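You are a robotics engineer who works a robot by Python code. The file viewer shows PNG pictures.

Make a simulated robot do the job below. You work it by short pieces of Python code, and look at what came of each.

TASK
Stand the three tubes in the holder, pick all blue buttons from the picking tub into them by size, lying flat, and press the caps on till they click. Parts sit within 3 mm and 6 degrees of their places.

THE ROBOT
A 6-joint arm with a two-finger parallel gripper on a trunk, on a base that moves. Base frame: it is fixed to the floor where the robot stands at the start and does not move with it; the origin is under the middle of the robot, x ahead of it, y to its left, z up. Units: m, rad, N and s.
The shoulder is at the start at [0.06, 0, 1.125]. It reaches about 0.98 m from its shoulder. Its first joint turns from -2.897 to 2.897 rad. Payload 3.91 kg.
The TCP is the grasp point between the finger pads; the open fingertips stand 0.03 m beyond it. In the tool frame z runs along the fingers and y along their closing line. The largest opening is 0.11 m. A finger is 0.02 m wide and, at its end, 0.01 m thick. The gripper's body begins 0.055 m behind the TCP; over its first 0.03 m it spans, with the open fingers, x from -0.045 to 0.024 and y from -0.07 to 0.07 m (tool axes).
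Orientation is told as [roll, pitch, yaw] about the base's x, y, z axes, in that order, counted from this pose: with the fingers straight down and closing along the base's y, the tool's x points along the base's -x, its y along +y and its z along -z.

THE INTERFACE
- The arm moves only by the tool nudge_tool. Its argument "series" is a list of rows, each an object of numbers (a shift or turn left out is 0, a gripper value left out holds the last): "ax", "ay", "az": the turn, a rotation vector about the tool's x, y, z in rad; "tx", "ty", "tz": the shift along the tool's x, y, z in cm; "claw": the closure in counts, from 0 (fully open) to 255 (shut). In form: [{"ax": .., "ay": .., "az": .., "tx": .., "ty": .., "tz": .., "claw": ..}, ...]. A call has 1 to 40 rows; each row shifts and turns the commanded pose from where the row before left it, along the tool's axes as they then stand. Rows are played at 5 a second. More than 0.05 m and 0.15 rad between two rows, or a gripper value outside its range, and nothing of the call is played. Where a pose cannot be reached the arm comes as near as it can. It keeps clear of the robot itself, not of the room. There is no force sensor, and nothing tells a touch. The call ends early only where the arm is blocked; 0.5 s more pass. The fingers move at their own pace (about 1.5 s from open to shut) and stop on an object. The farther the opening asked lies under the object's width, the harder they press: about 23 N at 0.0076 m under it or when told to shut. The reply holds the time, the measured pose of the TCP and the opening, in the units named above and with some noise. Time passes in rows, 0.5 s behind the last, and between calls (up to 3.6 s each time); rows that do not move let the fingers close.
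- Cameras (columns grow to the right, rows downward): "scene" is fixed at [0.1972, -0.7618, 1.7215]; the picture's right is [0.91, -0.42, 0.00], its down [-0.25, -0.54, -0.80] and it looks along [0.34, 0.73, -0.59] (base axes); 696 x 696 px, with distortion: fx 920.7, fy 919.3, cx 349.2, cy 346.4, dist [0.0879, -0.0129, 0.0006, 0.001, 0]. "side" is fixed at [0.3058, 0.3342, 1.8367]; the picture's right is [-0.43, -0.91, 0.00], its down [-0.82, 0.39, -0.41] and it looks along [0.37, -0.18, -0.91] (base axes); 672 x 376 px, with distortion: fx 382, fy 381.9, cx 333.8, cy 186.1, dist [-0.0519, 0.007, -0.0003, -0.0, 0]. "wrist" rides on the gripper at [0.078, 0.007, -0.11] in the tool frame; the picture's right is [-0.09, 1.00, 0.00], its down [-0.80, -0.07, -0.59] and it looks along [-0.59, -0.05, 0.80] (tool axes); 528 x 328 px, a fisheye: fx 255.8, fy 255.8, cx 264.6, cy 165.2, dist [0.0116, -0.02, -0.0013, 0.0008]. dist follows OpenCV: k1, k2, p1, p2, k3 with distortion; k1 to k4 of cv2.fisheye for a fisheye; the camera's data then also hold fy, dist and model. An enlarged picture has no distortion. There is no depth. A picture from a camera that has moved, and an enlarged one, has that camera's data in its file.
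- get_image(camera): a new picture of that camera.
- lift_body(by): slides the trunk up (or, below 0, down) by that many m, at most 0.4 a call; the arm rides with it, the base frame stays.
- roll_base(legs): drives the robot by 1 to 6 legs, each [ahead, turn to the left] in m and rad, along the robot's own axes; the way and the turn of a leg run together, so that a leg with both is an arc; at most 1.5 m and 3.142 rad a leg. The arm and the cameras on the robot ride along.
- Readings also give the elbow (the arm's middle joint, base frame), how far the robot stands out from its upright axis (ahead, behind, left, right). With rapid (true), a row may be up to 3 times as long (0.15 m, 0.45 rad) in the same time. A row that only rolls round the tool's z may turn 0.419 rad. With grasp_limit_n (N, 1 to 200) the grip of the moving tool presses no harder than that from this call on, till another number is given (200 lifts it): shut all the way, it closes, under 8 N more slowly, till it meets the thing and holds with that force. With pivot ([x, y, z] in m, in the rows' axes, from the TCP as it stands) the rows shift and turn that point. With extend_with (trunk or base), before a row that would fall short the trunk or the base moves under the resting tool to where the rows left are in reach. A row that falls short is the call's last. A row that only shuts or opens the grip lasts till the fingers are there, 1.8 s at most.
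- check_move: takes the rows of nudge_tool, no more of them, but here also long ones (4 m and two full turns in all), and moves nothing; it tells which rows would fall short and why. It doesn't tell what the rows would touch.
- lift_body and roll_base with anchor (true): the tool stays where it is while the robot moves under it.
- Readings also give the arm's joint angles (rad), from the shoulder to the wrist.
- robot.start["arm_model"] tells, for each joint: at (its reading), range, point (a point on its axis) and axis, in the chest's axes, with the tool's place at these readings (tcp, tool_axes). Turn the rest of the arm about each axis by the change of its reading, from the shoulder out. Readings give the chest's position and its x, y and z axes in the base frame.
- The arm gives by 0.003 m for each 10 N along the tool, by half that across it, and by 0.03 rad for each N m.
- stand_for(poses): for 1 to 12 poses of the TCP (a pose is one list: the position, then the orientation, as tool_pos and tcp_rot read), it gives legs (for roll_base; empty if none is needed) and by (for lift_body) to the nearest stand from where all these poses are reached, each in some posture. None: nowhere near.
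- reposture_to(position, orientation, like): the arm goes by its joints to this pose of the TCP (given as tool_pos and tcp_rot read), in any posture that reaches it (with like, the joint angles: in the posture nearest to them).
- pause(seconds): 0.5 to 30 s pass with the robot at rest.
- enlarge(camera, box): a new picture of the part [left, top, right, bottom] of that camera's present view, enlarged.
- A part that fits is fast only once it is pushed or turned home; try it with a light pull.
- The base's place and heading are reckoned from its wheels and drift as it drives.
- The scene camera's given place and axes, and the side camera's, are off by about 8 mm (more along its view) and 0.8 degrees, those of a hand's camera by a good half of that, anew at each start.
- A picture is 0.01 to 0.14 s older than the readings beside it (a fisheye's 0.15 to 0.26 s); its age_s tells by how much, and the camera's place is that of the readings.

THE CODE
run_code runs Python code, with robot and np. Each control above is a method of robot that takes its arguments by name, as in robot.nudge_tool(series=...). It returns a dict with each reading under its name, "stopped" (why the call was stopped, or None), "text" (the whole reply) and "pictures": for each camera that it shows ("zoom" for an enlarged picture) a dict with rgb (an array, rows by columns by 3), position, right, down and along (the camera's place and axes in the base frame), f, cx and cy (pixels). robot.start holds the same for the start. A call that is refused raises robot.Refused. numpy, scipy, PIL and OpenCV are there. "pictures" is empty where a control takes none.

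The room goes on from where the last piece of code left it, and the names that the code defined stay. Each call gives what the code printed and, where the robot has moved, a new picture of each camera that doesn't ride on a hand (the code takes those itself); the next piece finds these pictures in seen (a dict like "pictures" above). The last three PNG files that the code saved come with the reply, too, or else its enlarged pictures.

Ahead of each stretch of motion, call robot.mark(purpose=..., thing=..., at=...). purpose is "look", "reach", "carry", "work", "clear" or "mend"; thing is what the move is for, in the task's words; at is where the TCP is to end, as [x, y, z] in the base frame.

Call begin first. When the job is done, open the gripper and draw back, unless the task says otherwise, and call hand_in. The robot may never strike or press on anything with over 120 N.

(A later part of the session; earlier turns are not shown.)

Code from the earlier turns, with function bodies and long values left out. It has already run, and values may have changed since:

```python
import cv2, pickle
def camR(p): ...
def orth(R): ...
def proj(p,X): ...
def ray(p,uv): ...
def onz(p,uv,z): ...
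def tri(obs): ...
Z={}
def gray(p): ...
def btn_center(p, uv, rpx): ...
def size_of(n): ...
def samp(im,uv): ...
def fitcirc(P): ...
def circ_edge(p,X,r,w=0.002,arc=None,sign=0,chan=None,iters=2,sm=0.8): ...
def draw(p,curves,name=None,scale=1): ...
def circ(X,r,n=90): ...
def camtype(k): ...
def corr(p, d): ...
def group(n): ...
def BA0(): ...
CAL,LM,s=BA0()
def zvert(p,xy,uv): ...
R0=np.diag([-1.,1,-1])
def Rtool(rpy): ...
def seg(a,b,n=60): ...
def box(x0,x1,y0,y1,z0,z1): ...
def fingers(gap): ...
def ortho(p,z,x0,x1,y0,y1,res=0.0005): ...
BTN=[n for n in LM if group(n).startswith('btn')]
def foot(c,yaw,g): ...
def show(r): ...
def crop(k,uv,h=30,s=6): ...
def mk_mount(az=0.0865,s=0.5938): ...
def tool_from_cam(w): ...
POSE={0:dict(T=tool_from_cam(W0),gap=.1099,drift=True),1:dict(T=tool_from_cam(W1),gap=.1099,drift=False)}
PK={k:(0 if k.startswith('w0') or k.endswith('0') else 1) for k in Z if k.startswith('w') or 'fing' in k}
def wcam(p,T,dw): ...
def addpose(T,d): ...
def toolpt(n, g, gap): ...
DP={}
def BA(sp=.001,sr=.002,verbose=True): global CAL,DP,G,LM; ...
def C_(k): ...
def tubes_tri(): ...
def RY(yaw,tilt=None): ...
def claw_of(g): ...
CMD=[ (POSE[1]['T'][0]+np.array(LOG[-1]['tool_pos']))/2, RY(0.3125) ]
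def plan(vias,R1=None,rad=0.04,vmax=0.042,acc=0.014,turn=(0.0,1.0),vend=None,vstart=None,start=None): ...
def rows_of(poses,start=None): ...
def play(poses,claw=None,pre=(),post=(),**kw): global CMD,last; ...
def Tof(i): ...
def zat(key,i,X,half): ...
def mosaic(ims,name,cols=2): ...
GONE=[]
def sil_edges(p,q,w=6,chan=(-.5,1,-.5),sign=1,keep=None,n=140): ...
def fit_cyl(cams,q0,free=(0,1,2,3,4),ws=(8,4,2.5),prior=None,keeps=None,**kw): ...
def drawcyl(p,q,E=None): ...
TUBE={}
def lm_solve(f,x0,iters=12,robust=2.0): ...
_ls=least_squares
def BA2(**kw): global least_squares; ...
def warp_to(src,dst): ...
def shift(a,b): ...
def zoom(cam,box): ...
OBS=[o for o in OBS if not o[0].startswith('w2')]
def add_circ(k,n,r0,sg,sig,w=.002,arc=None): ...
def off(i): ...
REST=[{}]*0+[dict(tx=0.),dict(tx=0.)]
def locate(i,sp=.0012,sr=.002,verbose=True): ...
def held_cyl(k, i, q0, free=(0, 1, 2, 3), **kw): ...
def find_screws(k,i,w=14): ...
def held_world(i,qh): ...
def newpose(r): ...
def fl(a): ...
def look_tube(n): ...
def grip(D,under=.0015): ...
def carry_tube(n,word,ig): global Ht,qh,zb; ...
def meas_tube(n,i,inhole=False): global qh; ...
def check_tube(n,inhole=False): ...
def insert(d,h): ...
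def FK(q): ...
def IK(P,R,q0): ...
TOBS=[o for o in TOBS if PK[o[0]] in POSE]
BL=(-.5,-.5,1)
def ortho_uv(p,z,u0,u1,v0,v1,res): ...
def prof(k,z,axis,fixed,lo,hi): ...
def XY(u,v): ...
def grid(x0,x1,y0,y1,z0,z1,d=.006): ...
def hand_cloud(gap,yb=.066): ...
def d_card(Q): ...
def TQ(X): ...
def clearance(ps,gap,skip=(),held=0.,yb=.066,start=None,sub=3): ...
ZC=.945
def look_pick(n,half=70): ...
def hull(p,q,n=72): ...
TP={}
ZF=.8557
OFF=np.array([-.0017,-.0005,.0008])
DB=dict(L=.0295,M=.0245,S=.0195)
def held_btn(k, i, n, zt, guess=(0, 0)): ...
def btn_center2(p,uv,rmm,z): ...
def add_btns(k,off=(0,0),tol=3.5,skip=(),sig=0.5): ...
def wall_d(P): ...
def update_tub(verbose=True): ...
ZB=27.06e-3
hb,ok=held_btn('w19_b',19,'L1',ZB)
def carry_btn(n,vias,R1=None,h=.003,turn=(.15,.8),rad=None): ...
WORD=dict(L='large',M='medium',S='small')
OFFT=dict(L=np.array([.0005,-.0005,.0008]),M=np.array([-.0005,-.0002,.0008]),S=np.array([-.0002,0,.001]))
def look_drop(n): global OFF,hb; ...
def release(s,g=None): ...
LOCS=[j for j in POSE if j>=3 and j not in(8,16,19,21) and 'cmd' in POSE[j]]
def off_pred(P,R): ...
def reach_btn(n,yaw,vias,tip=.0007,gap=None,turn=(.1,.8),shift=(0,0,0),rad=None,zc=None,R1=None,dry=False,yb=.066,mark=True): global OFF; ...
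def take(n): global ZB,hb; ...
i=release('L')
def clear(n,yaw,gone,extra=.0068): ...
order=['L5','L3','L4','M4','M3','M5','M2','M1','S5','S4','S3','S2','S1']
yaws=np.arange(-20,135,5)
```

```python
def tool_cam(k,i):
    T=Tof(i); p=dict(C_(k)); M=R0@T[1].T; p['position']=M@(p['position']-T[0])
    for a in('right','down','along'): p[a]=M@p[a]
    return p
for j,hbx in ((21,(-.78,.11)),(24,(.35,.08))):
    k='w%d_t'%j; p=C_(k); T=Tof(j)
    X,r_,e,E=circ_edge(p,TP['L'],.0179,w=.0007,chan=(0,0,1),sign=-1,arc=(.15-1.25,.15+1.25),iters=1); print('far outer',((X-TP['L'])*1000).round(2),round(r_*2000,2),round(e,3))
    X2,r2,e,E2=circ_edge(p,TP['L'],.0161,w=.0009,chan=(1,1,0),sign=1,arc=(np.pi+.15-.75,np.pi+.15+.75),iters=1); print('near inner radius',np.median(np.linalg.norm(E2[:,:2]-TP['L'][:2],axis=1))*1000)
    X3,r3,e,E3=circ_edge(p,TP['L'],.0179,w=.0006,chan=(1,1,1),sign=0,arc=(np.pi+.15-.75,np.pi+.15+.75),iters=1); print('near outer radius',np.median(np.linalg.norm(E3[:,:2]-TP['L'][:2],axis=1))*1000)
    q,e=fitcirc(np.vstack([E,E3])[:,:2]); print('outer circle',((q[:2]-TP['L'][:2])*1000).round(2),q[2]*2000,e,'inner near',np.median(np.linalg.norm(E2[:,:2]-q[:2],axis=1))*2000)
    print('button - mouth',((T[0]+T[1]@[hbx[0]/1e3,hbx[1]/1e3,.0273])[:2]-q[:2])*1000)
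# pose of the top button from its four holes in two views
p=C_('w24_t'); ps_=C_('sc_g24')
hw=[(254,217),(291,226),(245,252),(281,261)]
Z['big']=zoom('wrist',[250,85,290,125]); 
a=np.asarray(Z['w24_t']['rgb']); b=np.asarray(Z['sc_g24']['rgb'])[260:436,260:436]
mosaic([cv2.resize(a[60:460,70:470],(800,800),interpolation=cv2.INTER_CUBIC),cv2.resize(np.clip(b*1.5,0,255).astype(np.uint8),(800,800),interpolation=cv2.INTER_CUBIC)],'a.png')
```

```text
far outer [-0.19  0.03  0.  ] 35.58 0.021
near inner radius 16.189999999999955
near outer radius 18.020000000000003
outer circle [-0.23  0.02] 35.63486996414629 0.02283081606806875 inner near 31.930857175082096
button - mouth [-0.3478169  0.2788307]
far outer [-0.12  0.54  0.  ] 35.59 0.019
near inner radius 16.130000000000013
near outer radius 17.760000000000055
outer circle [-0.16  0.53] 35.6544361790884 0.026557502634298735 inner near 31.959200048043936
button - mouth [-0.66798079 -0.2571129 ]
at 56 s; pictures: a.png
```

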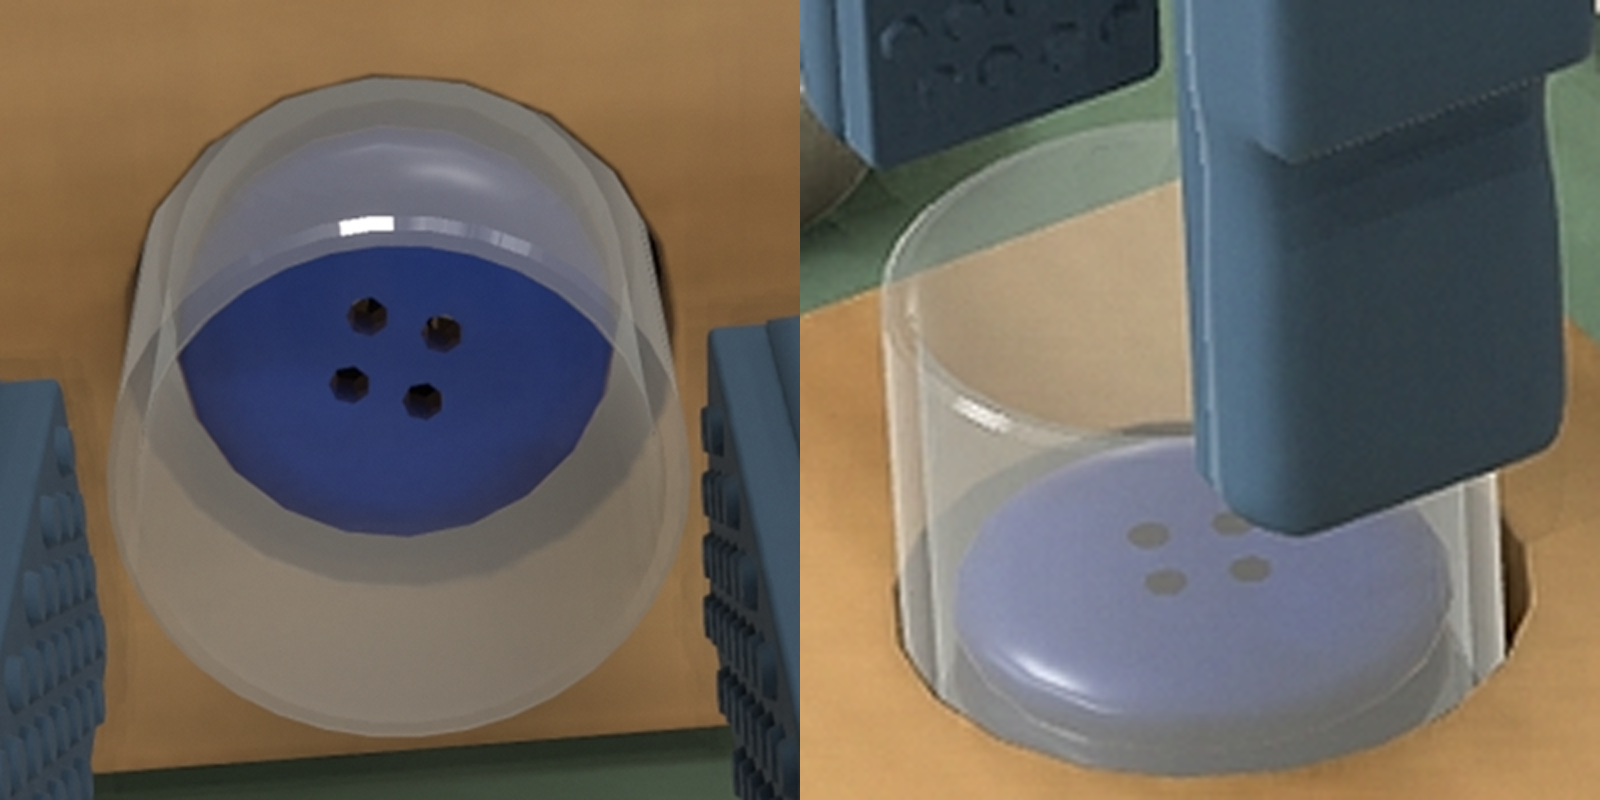

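```python
def bigcrop(k,X,h=44,s=8,gain=1.4):
    p=C_(k); u,v=np.round(proj(p,X)[0]).astype(int); q=dict(p); q['rgb']=cv2.resize(np.clip(np.asarray(p['rgb'])[v-h:v+h,u-2*h:u+2*h].astype(float)*gain,0,255).astype(np.uint8),None,fx=s,fy=s,interpolation=cv2.INTER_CUBIC)
    q['f']=p['f']*s; q['cx']=(p['cx']-(u-2*h)+.5)*s-.5; q['cy']=(p['cy']-(v-h)+.5)*s-.5; return q
ims=[]
for j,h_ in ((20,(-.78e-3,.11e-3,.02706)),(23,(.35e-3,.08e-3,.02761))):
    T=Tof(j); X=T[0]+T[1]@np.array(h_); q=bigcrop('sc_g%d'%j,TP['L']+[0,0,.002],44,6)
    ims.append(draw(q,[circ(TP['L'],.01782,400),(circ(X-[0,0,.0004],.01475,400),(255,255,0)),(circ(X,.0002,10),(255,255,0))]))
    qq,e,Es=fit_cyl([C_('w%d_t'%j)],[X[0],X[1],X[2]-.0004,.0044,.0147,.01],free=(0,1,4),chan=BL,sign=-1,ws=(5,3,2),keeps=[lambda P,N:N[:,1]>-.35]); print(j,((qq[:2]-X[:2])*1000).round(2),qq[4]*2000,e)
for j,k in((18,'w18_b'),(19,'w19_b'),(22,'w22_b')):
    X=Tof(j)[0]+Tof(j)[1]@held_btn(k,j,'L',.02706 if j<20 else .02761)[0]
    qq,e,Es=fit_cyl([C_(k)],[X[0],X[1],X[2]-.0004,.0044,.0147,.01],free=(0,1,4),chan=BL,sign=-1,ws=(5,3,2),keeps=[lambda P,N:N[:,1]>-.35]); print(j,(Tof(j)[1].T@(X-Tof(j)[0])*1000).round(2),((qq[:2]-X[:2])*1000).round(2),qq[4]*2000,e)
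mosaic(ims,'a.png',1)
```

```text
20 [-0.32 -0.19] 29.154715188959592 0.3928473635804153
23 [-0.28 -0.23] 29.138700408428186 0.44483270164624855
18 [-0.36 -0.78 27.06] [-0.07 -0.06] 29.014729429419177 0.47688798318785075
19 [-0.58  0.08 27.06] [-0.06 -0.07] 28.983812589139664 0.3864659965707915
22 [ 0.17 -0.46 27.61] [-0.06  0.02] 28.867626334494833 0.39168267052170336
at 56 s; pictures: a.png
```

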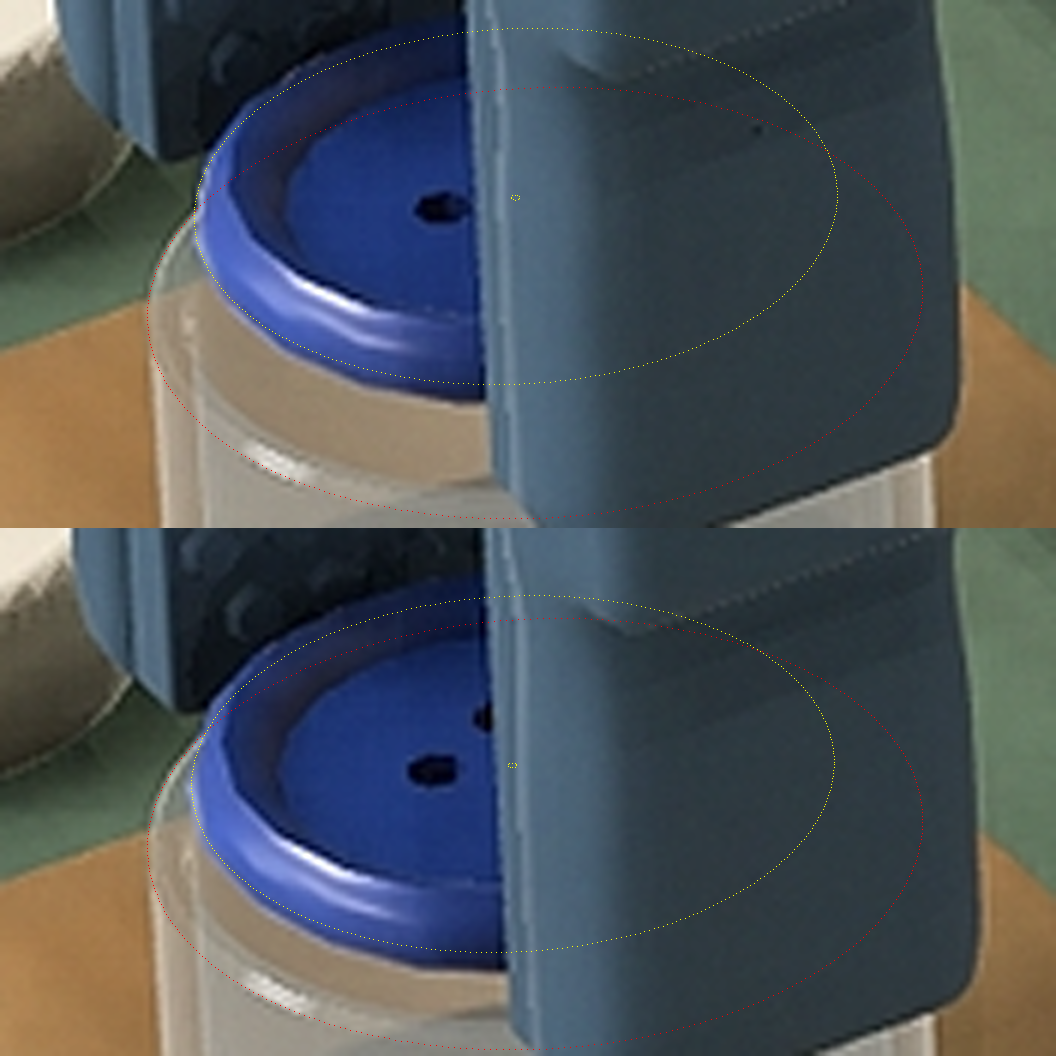

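```python
OFFT['L']=off_pred(TP['L'],CMD[1])
for y in (60,75,90,100,110):
    print(y,end=' '); reach_btn('L5',np.radians(y),[XY(.675,.03)],dry=True,turn=(.08,.8))
```

```text
60 15 {'reach': -0.0, 'elbow': 1, 'roll': 1, 'card': 33.9, 'wall': 123.1, 'arm-card': 87.9, 'tub': 3.3, 'btn': 5.1} OFF [-1.2  0.3  0.9]
75 17 {'reach': -0.0, 'elbow': 1, 'roll': 1, 'card': 28.4, 'wall': 124.3, 'arm-card': 87.9, 'tub': 9.5, 'btn': 6.9} OFF [-1.2  0.3  0.9]
90 18 {'reach': -0.0, 'elbow': 1, 'roll': 1, 'card': 21.4, 'wall': 130.8, 'arm-card': 87.9, 'tub': 17.4, 'btn': 6.0} OFF [-1.2  0.3  0.9]
100 20 {'reach': -0.0, 'elbow': 1, 'roll': 1, 'card': 12.0, 'wall': 136.2, 'arm-card': 87.9, 'tub': 21.7, 'btn': 5.2} OFF [-1.2  0.3  0.9]
110 21 {'reach': -0.0, 'elbow': 1, 'roll': 1, 'card': 1.6, 'wall': 133.4, 'arm-card': 87.9, 'tub': 16.0, 'btn': 6.9} OFF [-1.2  0.3  0.9]
at 56 s; pictures: none, as the robot has not moved
```

```python
i=reach_btn('L5',np.radians(75),[XY(.675,.03)],turn=(.08,.8),tip=.0013)
```

```text
17 {'reach': -0.0, 'elbow': 1, 'roll': 1, 'card': 28.4, 'wall': 124.3, 'arm-card': 88.1, 'tub': 9.6, 'btn': 6.9} OFF [-1.2  0.3  0.9]
19 rows t 59.6 cmd [0.7231 0.0561 0.8861] | read-cmd [ 1.1 -0.1 -0.8] [-0.3 -1.   0. ] | cam-cmd [-0.2  0.1 -0.7] [-2.3 -0.3 -1.3] gap 0.0368 
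locate 25 5 3 d [ 1.3  0.3 -0.7  2.9  0.7 -0.1] sd [0.06 0.09 0.19 1.42 1.19 1.25] max res 1.3 true-cmd [0.12 0.61 0.14]
L5 in tool [ 0.7   1.19 27.72] tip above ZF 0.58
at 60 s; pictures: scene, side, a.png, b.png
```

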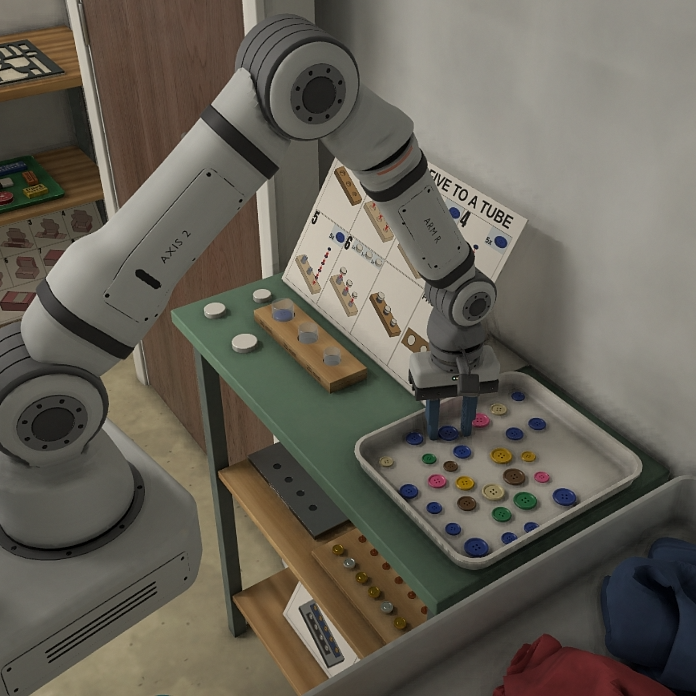

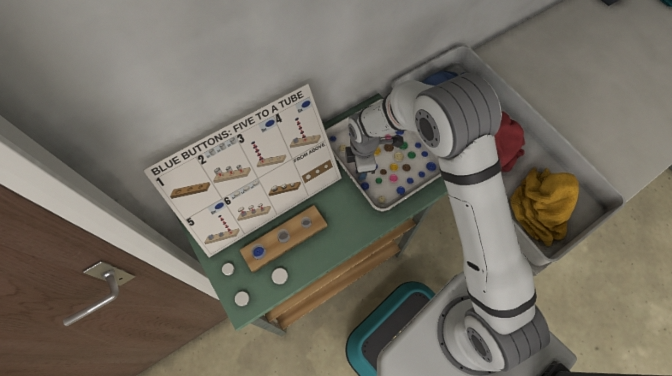

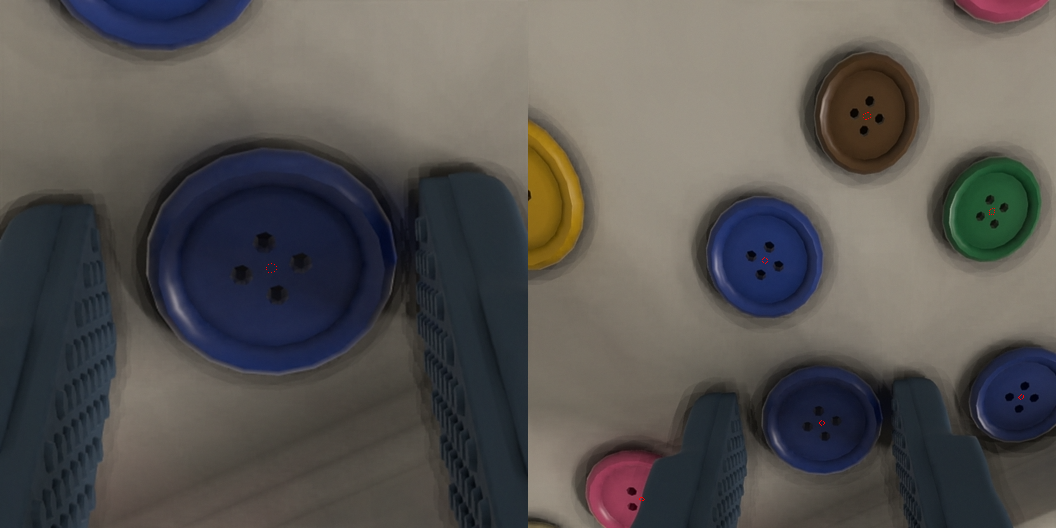

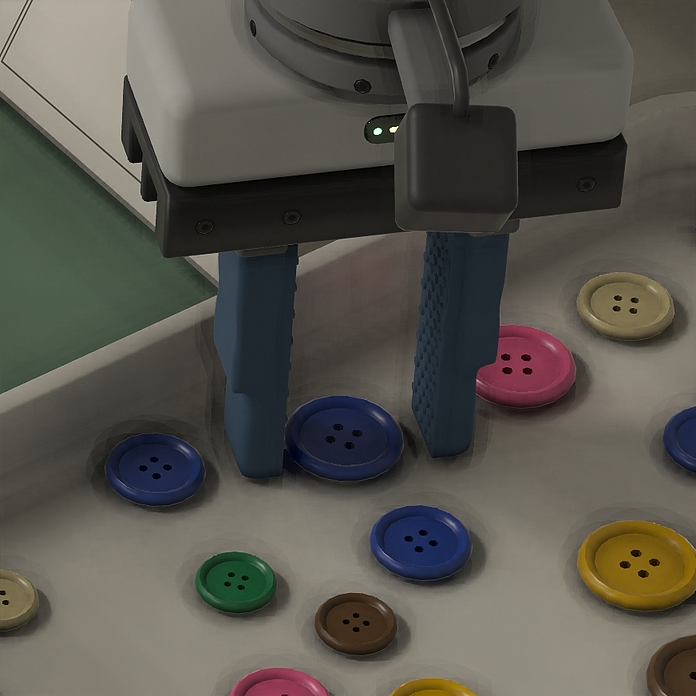

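```python
def take(n,dz=0.,dxy=(0,0)):
    global ZB,hb
    s=n[0]; c2=claw_of(DB[s]-.0015); c0=claw_of(last['finger_gap']); two=c2-8-c0>=7.5
    if dz or any(dxy):
        r=play([(CMD[0]+[dxy[0],dxy[1],dz],CMD[1].copy())],post=[dict(claw=c2-8) if two else dict(tx=0.),dict(claw=c2)])
    else: r=play([],post=([dict(claw=c2-8)] if two else [])+[dict(claw=c2)])
    assert abs(r['finger_gap']-DB[s])<.0009,r['finger_gap']
    j=max(POSE); i=newpose(r); DP[i]=DP[j].copy(); POSE[i]['T']=(POSE[j]['T'][0]+[dxy[0],dxy[1],dz],POSE[j]['T'][1]); T=Tof(i); GONE.append(n)
    k='w%d_b'%i; zat(k,i,LM[n],48); zat('w%d_a'%i,i,T[0]+T[1]@[.055,0,.04],85); zat('sc_g%d'%i,i,T[0],62); TOBS.extend(find_screws('sc_g%d'%i,i)); add_btns('w%d_a'%i,sig=.6); locate(i); T=Tof(i)
    X=T[1].T@(LM[n]-T[0]); ZB=X[2]; hb,ok=held_btn(k,i,n,ZB,(X[0],0)); print('held',(hb*1000).round(2),ok,'tip above floor',round((T[0][2]-.03-ZF)*1000,2))
    Z['grip']=Z[k]; PK['grip']=i
def mouth_obs(k,s):
    p=C_(k); Ro=TUBE[s][4]-.00004; Ri=Ro-.00185; yaw=np.arctan2(-Tof(PK[k])[1][1,0],-Tof(PK[k])[1][0,0]); X=TP[s].copy()
    for w in (.0011,.0006):
        _,_,_,E1=circ_edge(p,X,Ri,w=w,chan=(1,1,0),sign=1,arc=(np.pi+yaw-.7,np.pi+yaw+.7),iters=1) if NIN[s] else circ_edge(p,X,Ri,w=w,chan=(0,0,1),sign=1,arc=(np.pi+yaw-.7,np.pi+yaw+.7),iters=1)
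        s_=_ls(lambda c:(np.linalg.norm(E1[:,:2]-c,axis=1)-Ri)*1000,X[:2],loss='cauchy',f_scale=.08,x_scale=.001); X[:2]=s_.x
    return X,np.median(np.abs(s_.fun))
NIN=dict(L=2,M=0,S=0)
def update_mouth(s):
    i=max(POSE); h=LM['h'+s]; zat('sc_m',i,h+[0,0,.01],58); zat('sd_m',i,h+[0,0,.01],56); PK.pop('sc_m'); PK.pop('sd_m')
    q,e,Es=fit_cyl([C_('sc_m'),C_('sd_m')],[TP[s][0],TP[s][1],h[2]+.001,TP[s][2],TUBE[s][4]],free=(0,1),chan=(0,0,1),sign=-1,ws=(5,3,2.5),keeps=[lambda P,N:N[:,1]<.25,lambda P,N:N[:,1]<.1])
    print('mouth',s,'moved',((q[:2]-TP[s][:2])*1000).round(2),round(e,2)); return q[:2]
def look_drop(n):
    global OFF,hb
    s=n[0]; OFF=OFFT[s].copy(); i=newpose(last); T=Tof(i); k='w%d_t'%i
    zat(k,i,T[0]+[0,0,-.034],52); zat('sc_g%d'%i,i,T[0]+[0,0,-.005],60); TOBS.extend(find_screws('sc_g%d'%i,i))
    if any(PK[o[0]]==i for o in TOBS): locate(i,verbose=False)
    for m,r0 in (('capL',.0199),('capM',.0174),('capS',.0149)):
        u=proj(wcam(POSE[i]['w'],Tof(i),CAL['wrist']),LM[m])[0]
        if 40<u[0]<490 and 5<u[1]<135 and np.linalg.norm(LM[m]-T[0])<.25: zat('w%d_%s'%(i,m),i,LM[m],50); add_circ('w%d_%s'%(i,m),m,r0,-1,1.2,w=.0022)
    locate(i,verbose=False); X,e=mouth_obs(k,s); print('mouth in wrist',((X-TP[s])*1000).round(2),round(e,3))
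    if e<.06: LM['m'+s]=TP[s]; OBS.append((k,'m'+s,proj(C_(k),X)[0],1.0))
    locate(i); T=Tof(i); hb,ok=held_btn(k,i,n,ZB,hb[:2]); X=T[0]+T[1]@hb
    tip=T[0][2]-.03-TP[s][2]; bot=X[2]-FACE[s]-TP[s][2]
    print('held',(hb*1000).round(2),ok,'button - mouth',((X-TP[s])*1000).round(2)[:2],'tip over rim',round(tip*1000,2),'bottom over rim',round(bot*1000,2))
    cs=[circ(TP[s],TUBE[s][4],200),(circ(X-[0,0,.0004],DB[s]/2,200),(255,255,0))]
    mosaic([draw(C_(k),cs),draw(bigcrop('sc_g%d'%i,TP[s]+[0,0,.002],44,6,1.3),cs)[:,100:900]],'a.png'); return i,np.r_[(X-TP[s])[:2],tip]
FACE=dict(L=.8586-ZF,M=.8581-ZF,S=.8577-ZF)
m=update_mouth('L')
take('L5',dz=.0008)
R1=RY(.15); OFFT['L']=off_pred(TP['L'],R1)
r=carry_btn('L5',[XY(.675,.03)],R1=R1,h=.0032,turn=(.2,.88)); update_tub(); i,dd=look_drop('L5'); LOCS.append(i)
```

```text
mouth L moved [-0.03  0.11] 0.25
3 rows t 60.5 cmd [0.7231 0.0561 0.8869] | read-cmd [ 1.1 -0.9 -1.7] [-0.3 -1.   0. ] | cam-cmd [ 1.  -1.  -0.8] [-1.1  0.7 -1.5] gap 0.0288 
locate 26 3 3 d [ 1.  -0.4 -0.9  1.9  1.6 -0.5] sd [0.09 0.1  0.24 1.72 1.42 1.56] max res 0.6 true-cmd [-0.25 -0.08 -0.02]
held [ 0.18  0.98 28.36] True tip above floor 1.21
16 {'reach': -0.0, 'elbow': 1, 'roll': 1, 'card': 29.8, 'wall': 124.3, 'arm-card': 89.5, 'tubes': 25.0, 'tub': 11.7, 'btn': 10.6}
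18 rows t 64.3 cmd [0.6133 0.4027 0.9261] | read-cmd [ 0.4 -0.5 -1. ] [1.  0.1 0. ] | cam-cmd [-1.3 -0.7 -1.5] [ 1.1 -1.1 -2.5] gap 0.0288 
tub shift [ 0.    0.   -0.02] seen 27 moved {} unseen []
w27_capM capM [-0.06  0.2   0.  ] D 34.93 0.05
w27_capS capS [-0.2   0.15  0.  ] D 30.06 0.038
mouth in wrist [-0.17  0.28  0.  ] 0.02
locate 27 3 4 d [-1.1 -0.8 -0.7  0.7 -1.6 -0.5] sd [0.09 0.14 0.15 1.18 1.07 1.23] max res 0.5 true-cmd [-0.89 -1.1  -0.05]
held [-2.000e-02  1.100e-01  2.836e+01] True button - mouth [-0.68 -1.59] tip over rim 2.5 bottom over rim 1.24
at 64 s; pictures: scene, side, a.png
```

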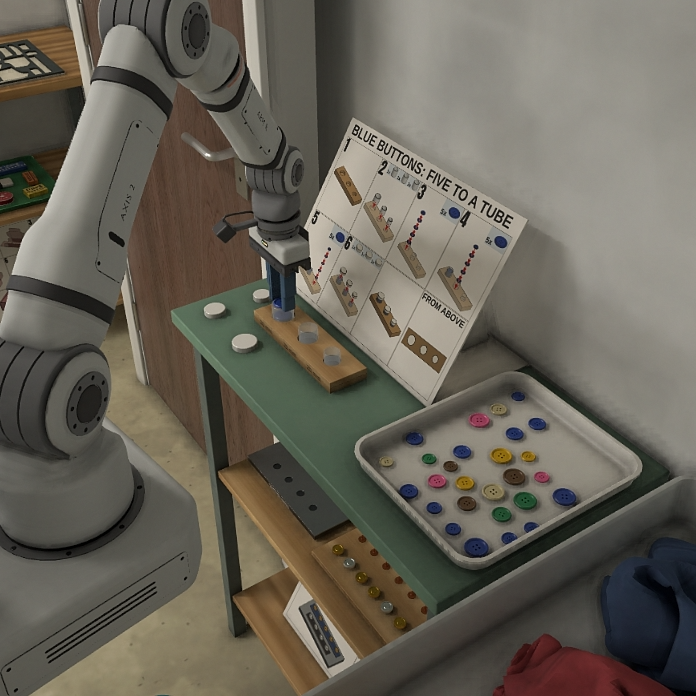

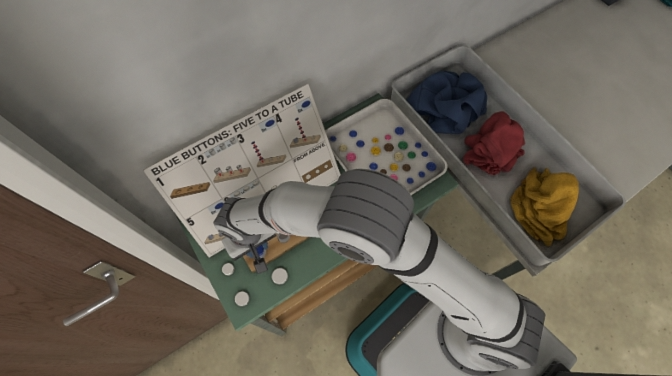

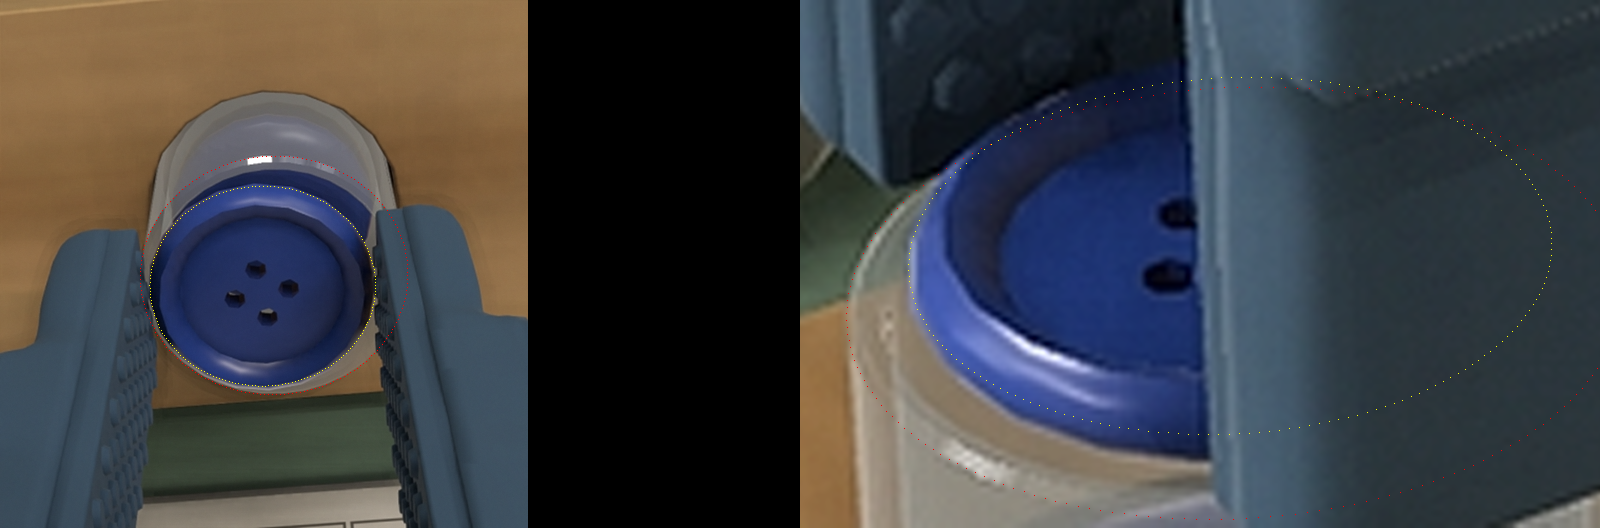

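```python
def nudge_drop(n,d):
    c=CMD[0].copy(); d=np.array(d,float)
    play([(c+d*[1,1,.25],CMD[1].copy()),(c+d,CMD[1].copy())],post=REST); i,dd=look_drop(n); LOCS.append(i); return dd
dd=nudge_drop('L5',[.00025,.00115,-.002])
```

```text
4 rows t 65.2 cmd [0.6135 0.4039 0.9241] | read-cmd [ 0.9 -0.6 -0.3] [ 0.7  2.1 -0. ] | cam-cmd [-0.2 -1.1  0.5] [ 0.  -2.3 -1.9] gap 0.0288 
w28_capM capM [-0.08  0.18  0.  ] D 35.02 0.053
w28_capS capS [-0.12  0.08  0.  ] D 30.09 0.035
mouth in wrist [-0.04  0.2   0.  ] 0.02
locate 28 3 4 d [-0.4 -0.4 -0.1  0.5 -0.9 -0.3] sd [0.09 0.14 0.15 1.18 1.06 1.22] max res 0.4 true-cmd [-0.26 -0.73  0.55]
held [1.000e-02 1.000e-01 2.836e+01] True button - mouth [ 0.13 -0.1 ] tip over rim 1.1 bottom over rim -0.16
at 65 s; pictures: scene, side, a.png
```

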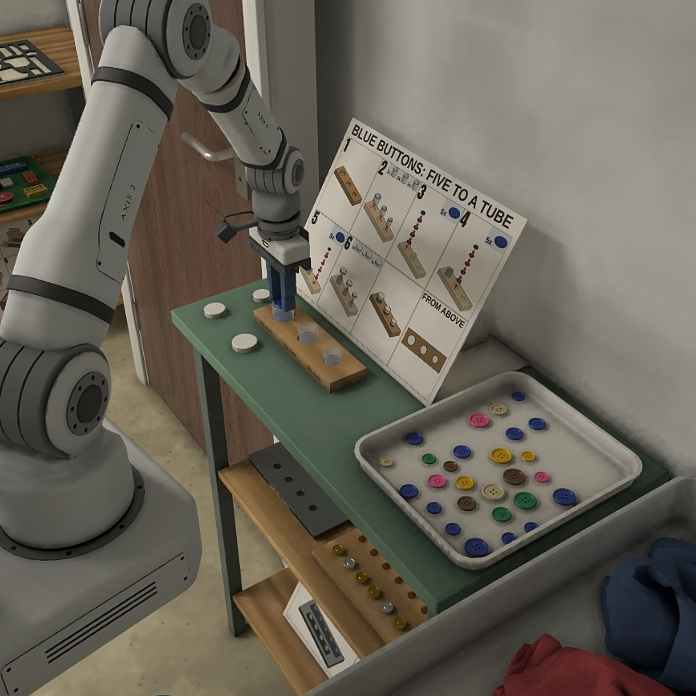

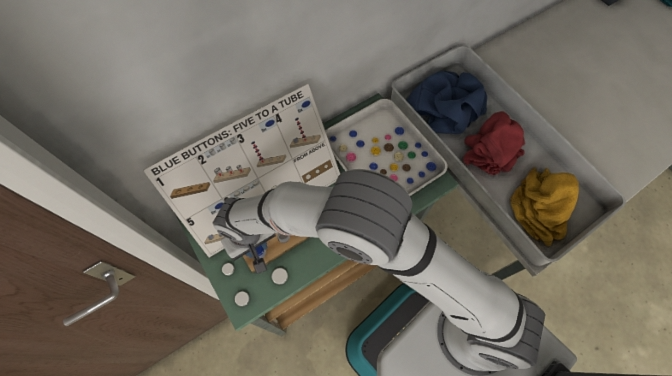

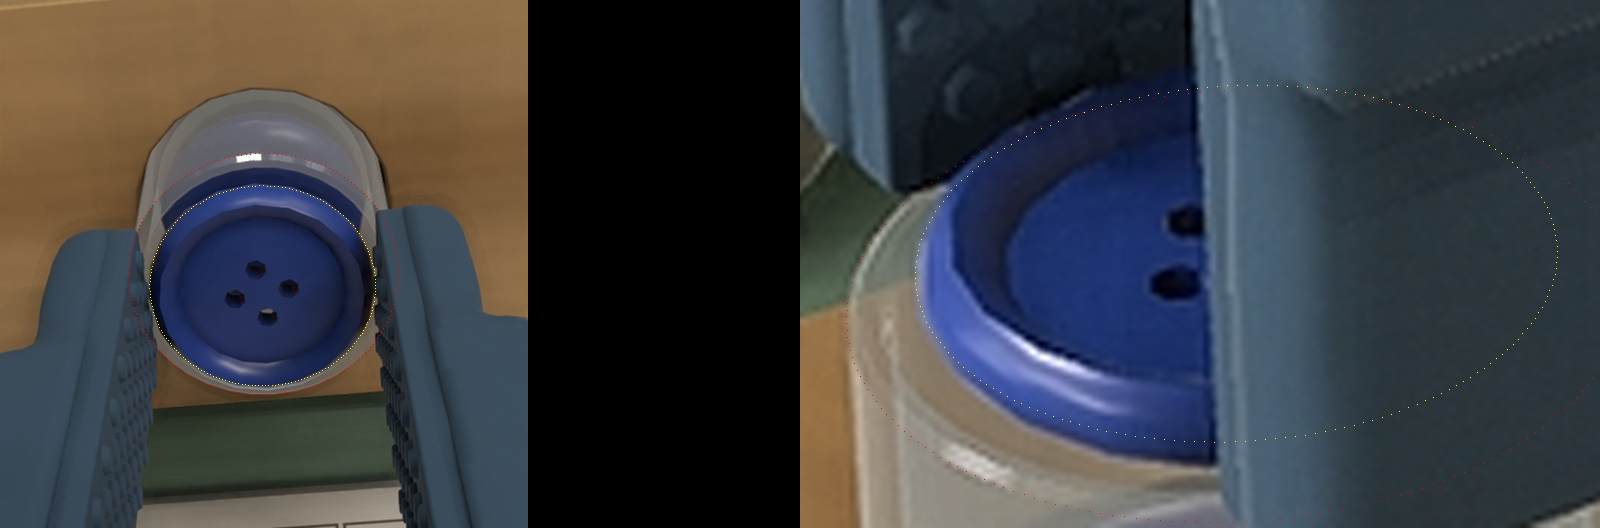

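```python
i=release('L'); NIN['L']=3
```

```text
2 rows t 66.0 cmd [0.6135 0.4039 0.9241] | read-cmd [ 1.1 -0.5 -0.4] [ 0.7  2.1 -0. ] | cam-cmd [-0.  -1.   0.4] [ 0.3 -2.1 -1.9] gap 0.0371
at 66 s; pictures: scene, side, a.png
```

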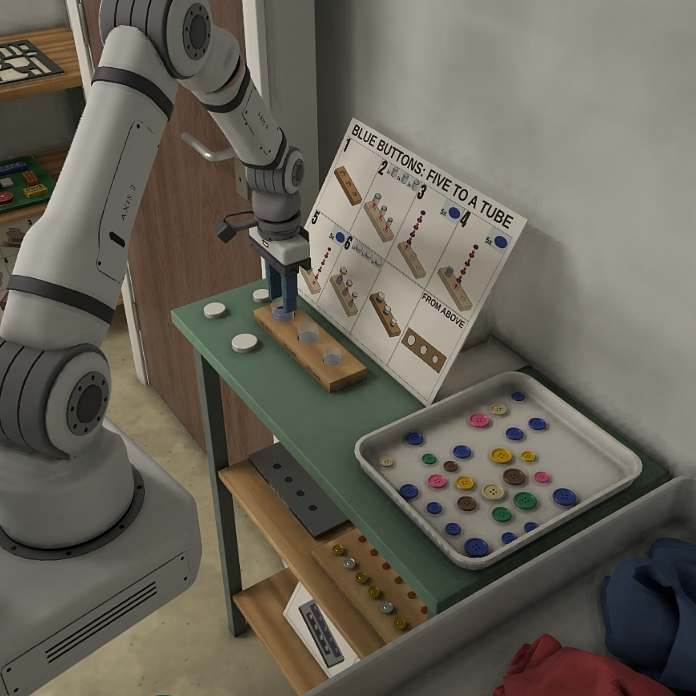

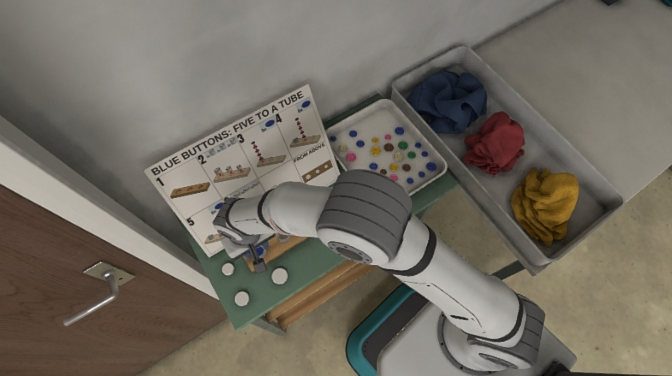

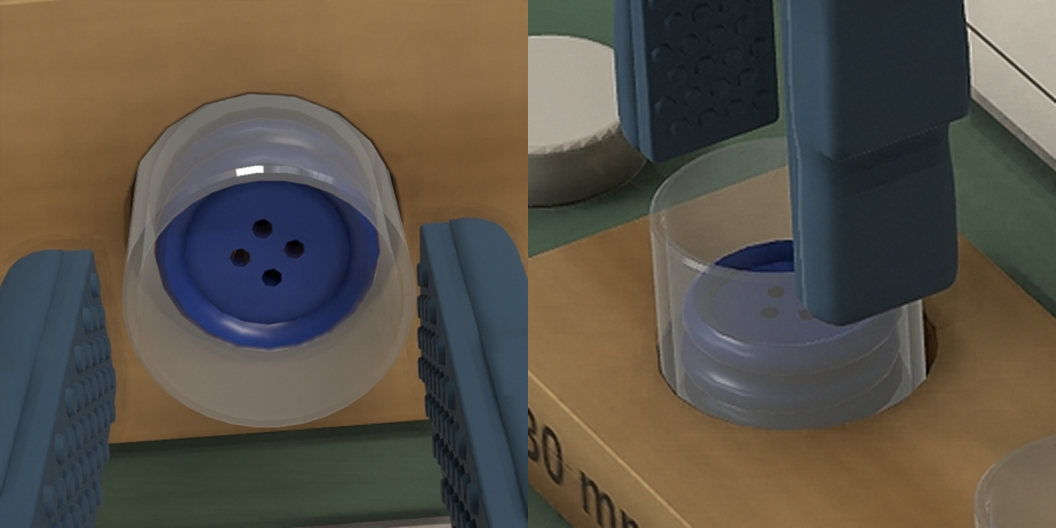

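```python
i=reach_btn('L3',np.radians(77),[XY(.69,-.05)],turn=(.1,.85),tip=.0010)
TP['L'][:2]=update_mouth('L')
```

```text
19 {'reach': -0.0, 'elbow': 1, 'roll': 1, 'card': 44.5, 'wall': 76.8, 'arm-card': 132.3, 'tub': 6.3, 'btn': 6.9} OFF [-1.4  0.1  0.4]
21 rows t 70.3 cmd [ 0.797  -0.1107  0.8863] | read-cmd [ 0.6 -2.2 -0.4] [-2.5  2.6  1.1] | cam-cmd [-0.7 -2.  -1.4] [-0.6  2.5 -0.8] gap 0.0371 
locate 30 3 2 d [ 0.2 -1.5  0.  -0.2  0.2  0.4] sd [0.1  0.2  0.32 1.25 1.6  1.68] max res 0.4 true-cmd [-1.19 -1.39  0.47]
L3 in tool [-1.49  0.45 28.18] tip above ZF 1.04
mouth L moved [0.16 0.37] 0.25
at 70 s; pictures: scene, side, a.png, b.png
```

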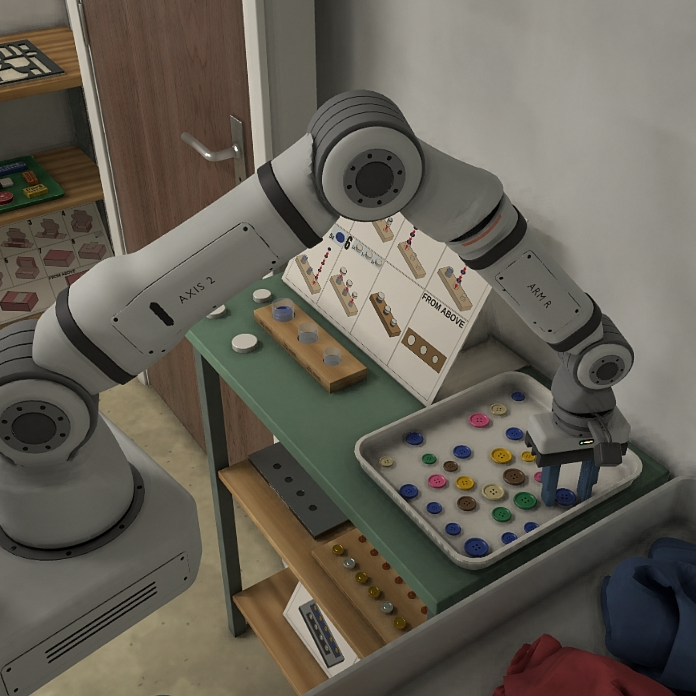

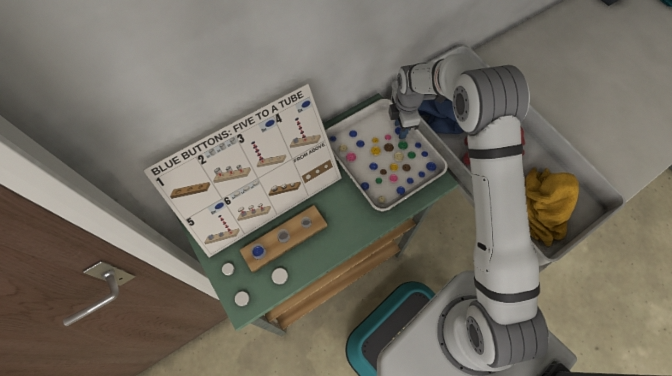

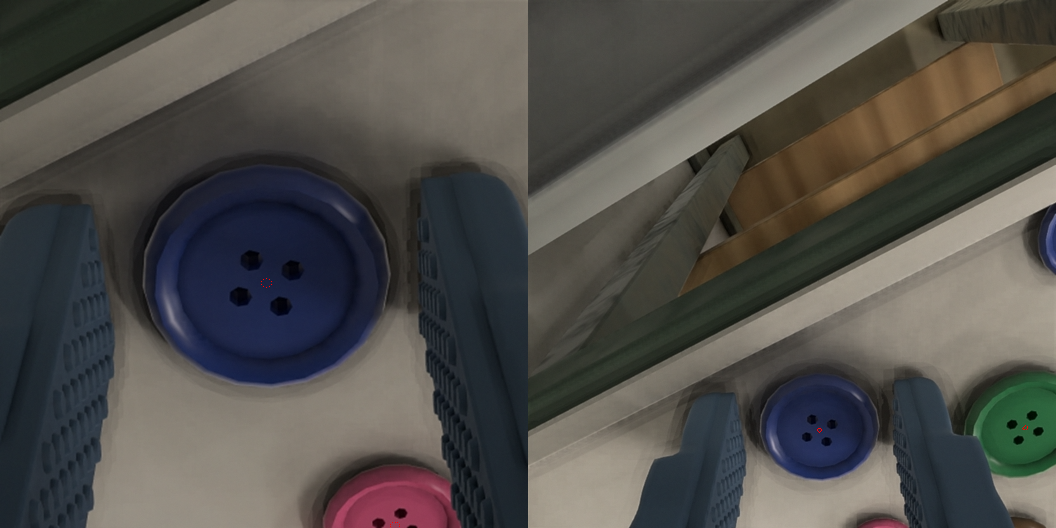

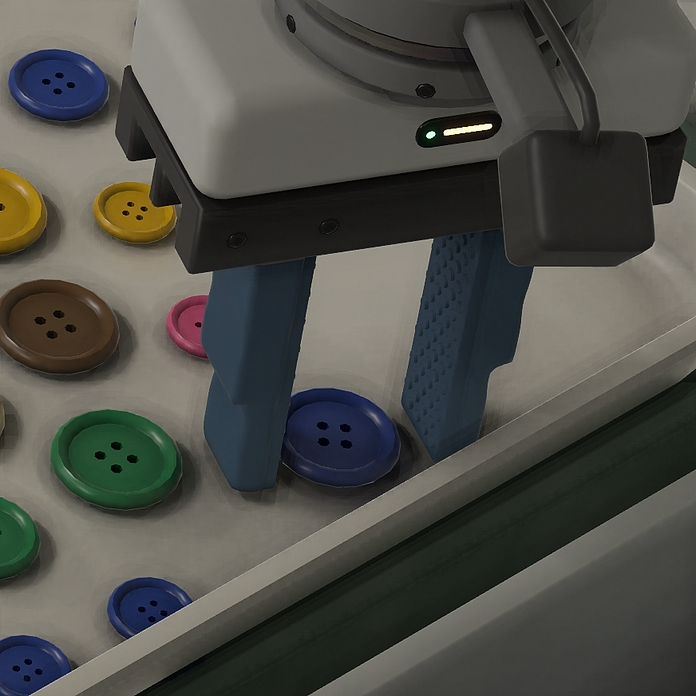

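```python
def take(n,dz=0.,dxy=(0,0)):
    global ZB,hb
    s=n[0]; c2=claw_of(DB[s]-.0017); c0=claw_of(last['finger_gap']); two=c2-8-c0>=7.5; moved=bool(dz or any(dxy)); j=max(POSE)
    if moved: r=play([(CMD[0]+[dxy[0],dxy[1],dz],CMD[1].copy())],post=[dict(claw=c2-8) if two else dict(tx=0.),dict(claw=c2)])
    else: r=play([],post=([dict(claw=c2-8)] if two else [])+[dict(claw=c2)])
    assert -.0012<r['finger_gap']-DB[s]<.0009,r['finger_gap']
    i=newpose(r); DP[i]=DP[j].copy(); POSE[i]['T']=(POSE[j]['T'][0]+[dxy[0],dxy[1],dz],POSE[j]['T'][1]); T=Tof(i); GONE.append(n)
    k='w%d_b'%i; zat(k,i,LM[n],48)
    if moved:
        zat('w%d_a'%i,i,T[0]+T[1]@[.055,0,.04],85); zat('sc_g%d'%i,i,T[0],62); TOBS.extend(find_screws('sc_g%d'%i,i)); add_btns('w%d_a'%i,sig=.6); locate(i); T=Tof(i)
    X=T[1].T@(LM[n]-T[0]); ZB=X[2]; hb,ok=held_btn(k,i,n,ZB,(X[0],0)); hb[1]=.0001
    if not ok: hb[0]=X[0]
    print('held',(hb*1000).round(2),ok,'tip above floor',round((T[0][2]-.03-ZF)*1000,2))
def mean_off(P,R,r=.03):
    J=[j for j in LOCS if np.linalg.norm(POSE[j]['cmd'][0][:2]-P[:2])<r and j>=20 and POSE[j]['cmd'][1][:,0]@R[:,0]>.9]
    return np.mean([off(j) for j in J],0) if len(J)>=2 else off_pred(P,R)
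take('L3')
R1=RY(.15); OFFT['L']=mean_off(TP['L'],R1); print(OFFT['L']*1000)
r=carry_btn('L3',[XY(.69,-.05)],R1=R1,h=.0025,turn=(.15,.85)); update_tub(); i,dd=look_drop('L3'); LOCS.append(i)
```

```text
2 rows t 71.3 cmd [ 0.797  -0.1107  0.8863] | read-cmd [ 0.1 -1.5 -0.7] [-2.5  2.6  1.1] | cam-cmd [-0.3 -2.  -0.4] [-2.6  3.  -2.7] gap 0.0292 
held [-1.26  0.1  28.18] True tip above floor 1.04
[-0.38037964 -0.5725565   0.18443941]
19 {'reach': -0.0, 'elbow': 1, 'roll': 1, 'card': 47.0, 'wall': 76.8, 'arm-card': 132.4, 'tubes': 24.5, 'tub': 8.2, 'btn': 10.7}
21 rows t 75.6 cmd [0.6124 0.404  0.9258] | read-cmd [ 2.2  1.1 -0.5] [-0.1  1.   1. ] | cam-cmd [-0.5  1.  -0.2] [ 0.2 -0.7 -1.1] gap 0.0291 
tub shift [ 0.    0.   -0.03] seen 26 moved {} unseen []
w32_capM capM [ 0.2  -1.08  0.  ] D 35.04 0.061
w32_capS capS [ 0.28 -1.08  0.  ] D 30.14 0.028
mouth in wrist [0.05 0.06 0.  ] 0.021
locate 32 3 4 d [0.5 1.7 0.5 1.5 2.8 0.1] sd [0.09 0.14 0.15 1.21 1.08 1.23] max res 0.6 true-cmd [0.12 1.16 0.72]
held [-1.35  0.07 28.18] True button - mouth [0.51 1.76] tip over rim 3.04 bottom over rim 1.95
at 76 s; pictures: scene, side, a.png
```

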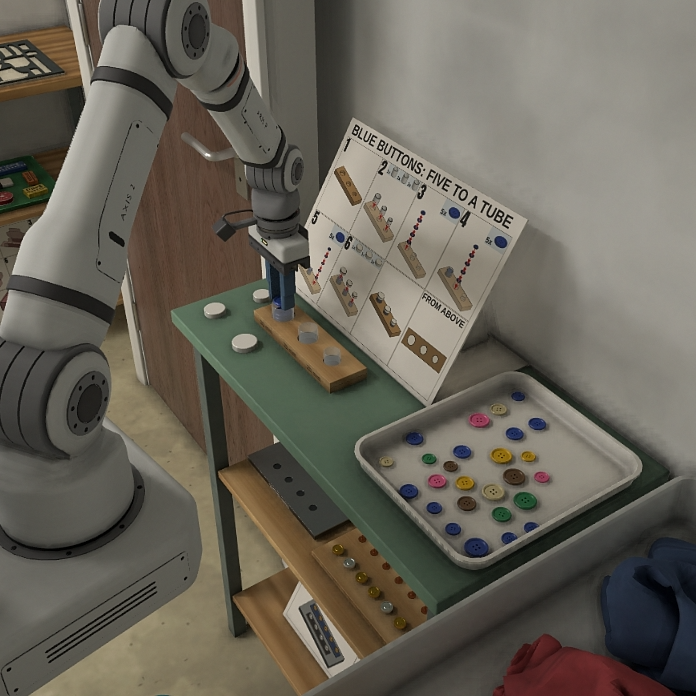

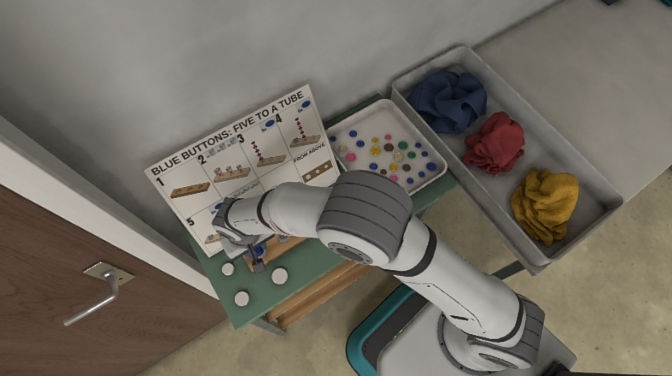

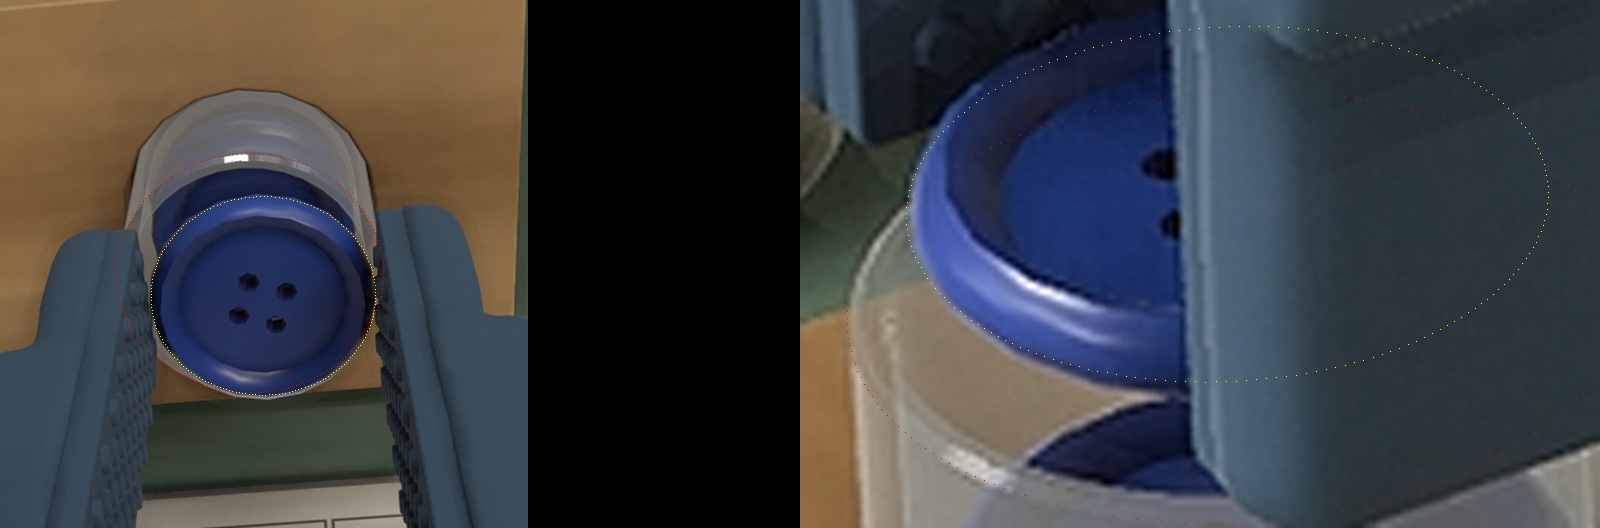

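```python
def auto_nudge(n,dd,tip=.0009,reg=.55):
    m=mean_off(TP[n[0]],CMD[1]); o=off(max(POSE)); d=-(dd-[0,0,tip])-reg*(m-o); print('nudge',(d*1000).round(2)); return nudge_drop(n,d)
dd=auto_nudge('L3',dd)
```

```text
nudge [-0.29 -1.   -1.9 ]
4 rows t 76.5 cmd [0.6121 0.403  0.9239] | read-cmd [ 0.9 -0.1 -1.8] [-0.1  1.   1. ] | cam-cmd [-0.4  0.5 -1.1] [ 1.3 -0.5 -0.4] gap 0.0291 
w33_capM capM [-0.02 -0.28  0.  ] D 35.02 0.056
w33_capS capS [-0.01 -0.27  0.  ] D 30.1 0.033
mouth in wrist [0.06 0.1  0.  ] 0.019
locate 33 3 4 d [ 0.5  0.5  0.5  0.7  0.6 -0.8] sd [0.09 0.14 0.15 1.18 1.07 1.22] max res 0.3 true-cmd [ 0.08 -0.1   0.67]
held [-1.32  0.08 28.18] True button - mouth [ 0.21 -0.5 ] tip over rim 1.08 bottom over rim 0.0
at 77 s; pictures: scene, side, a.png
```

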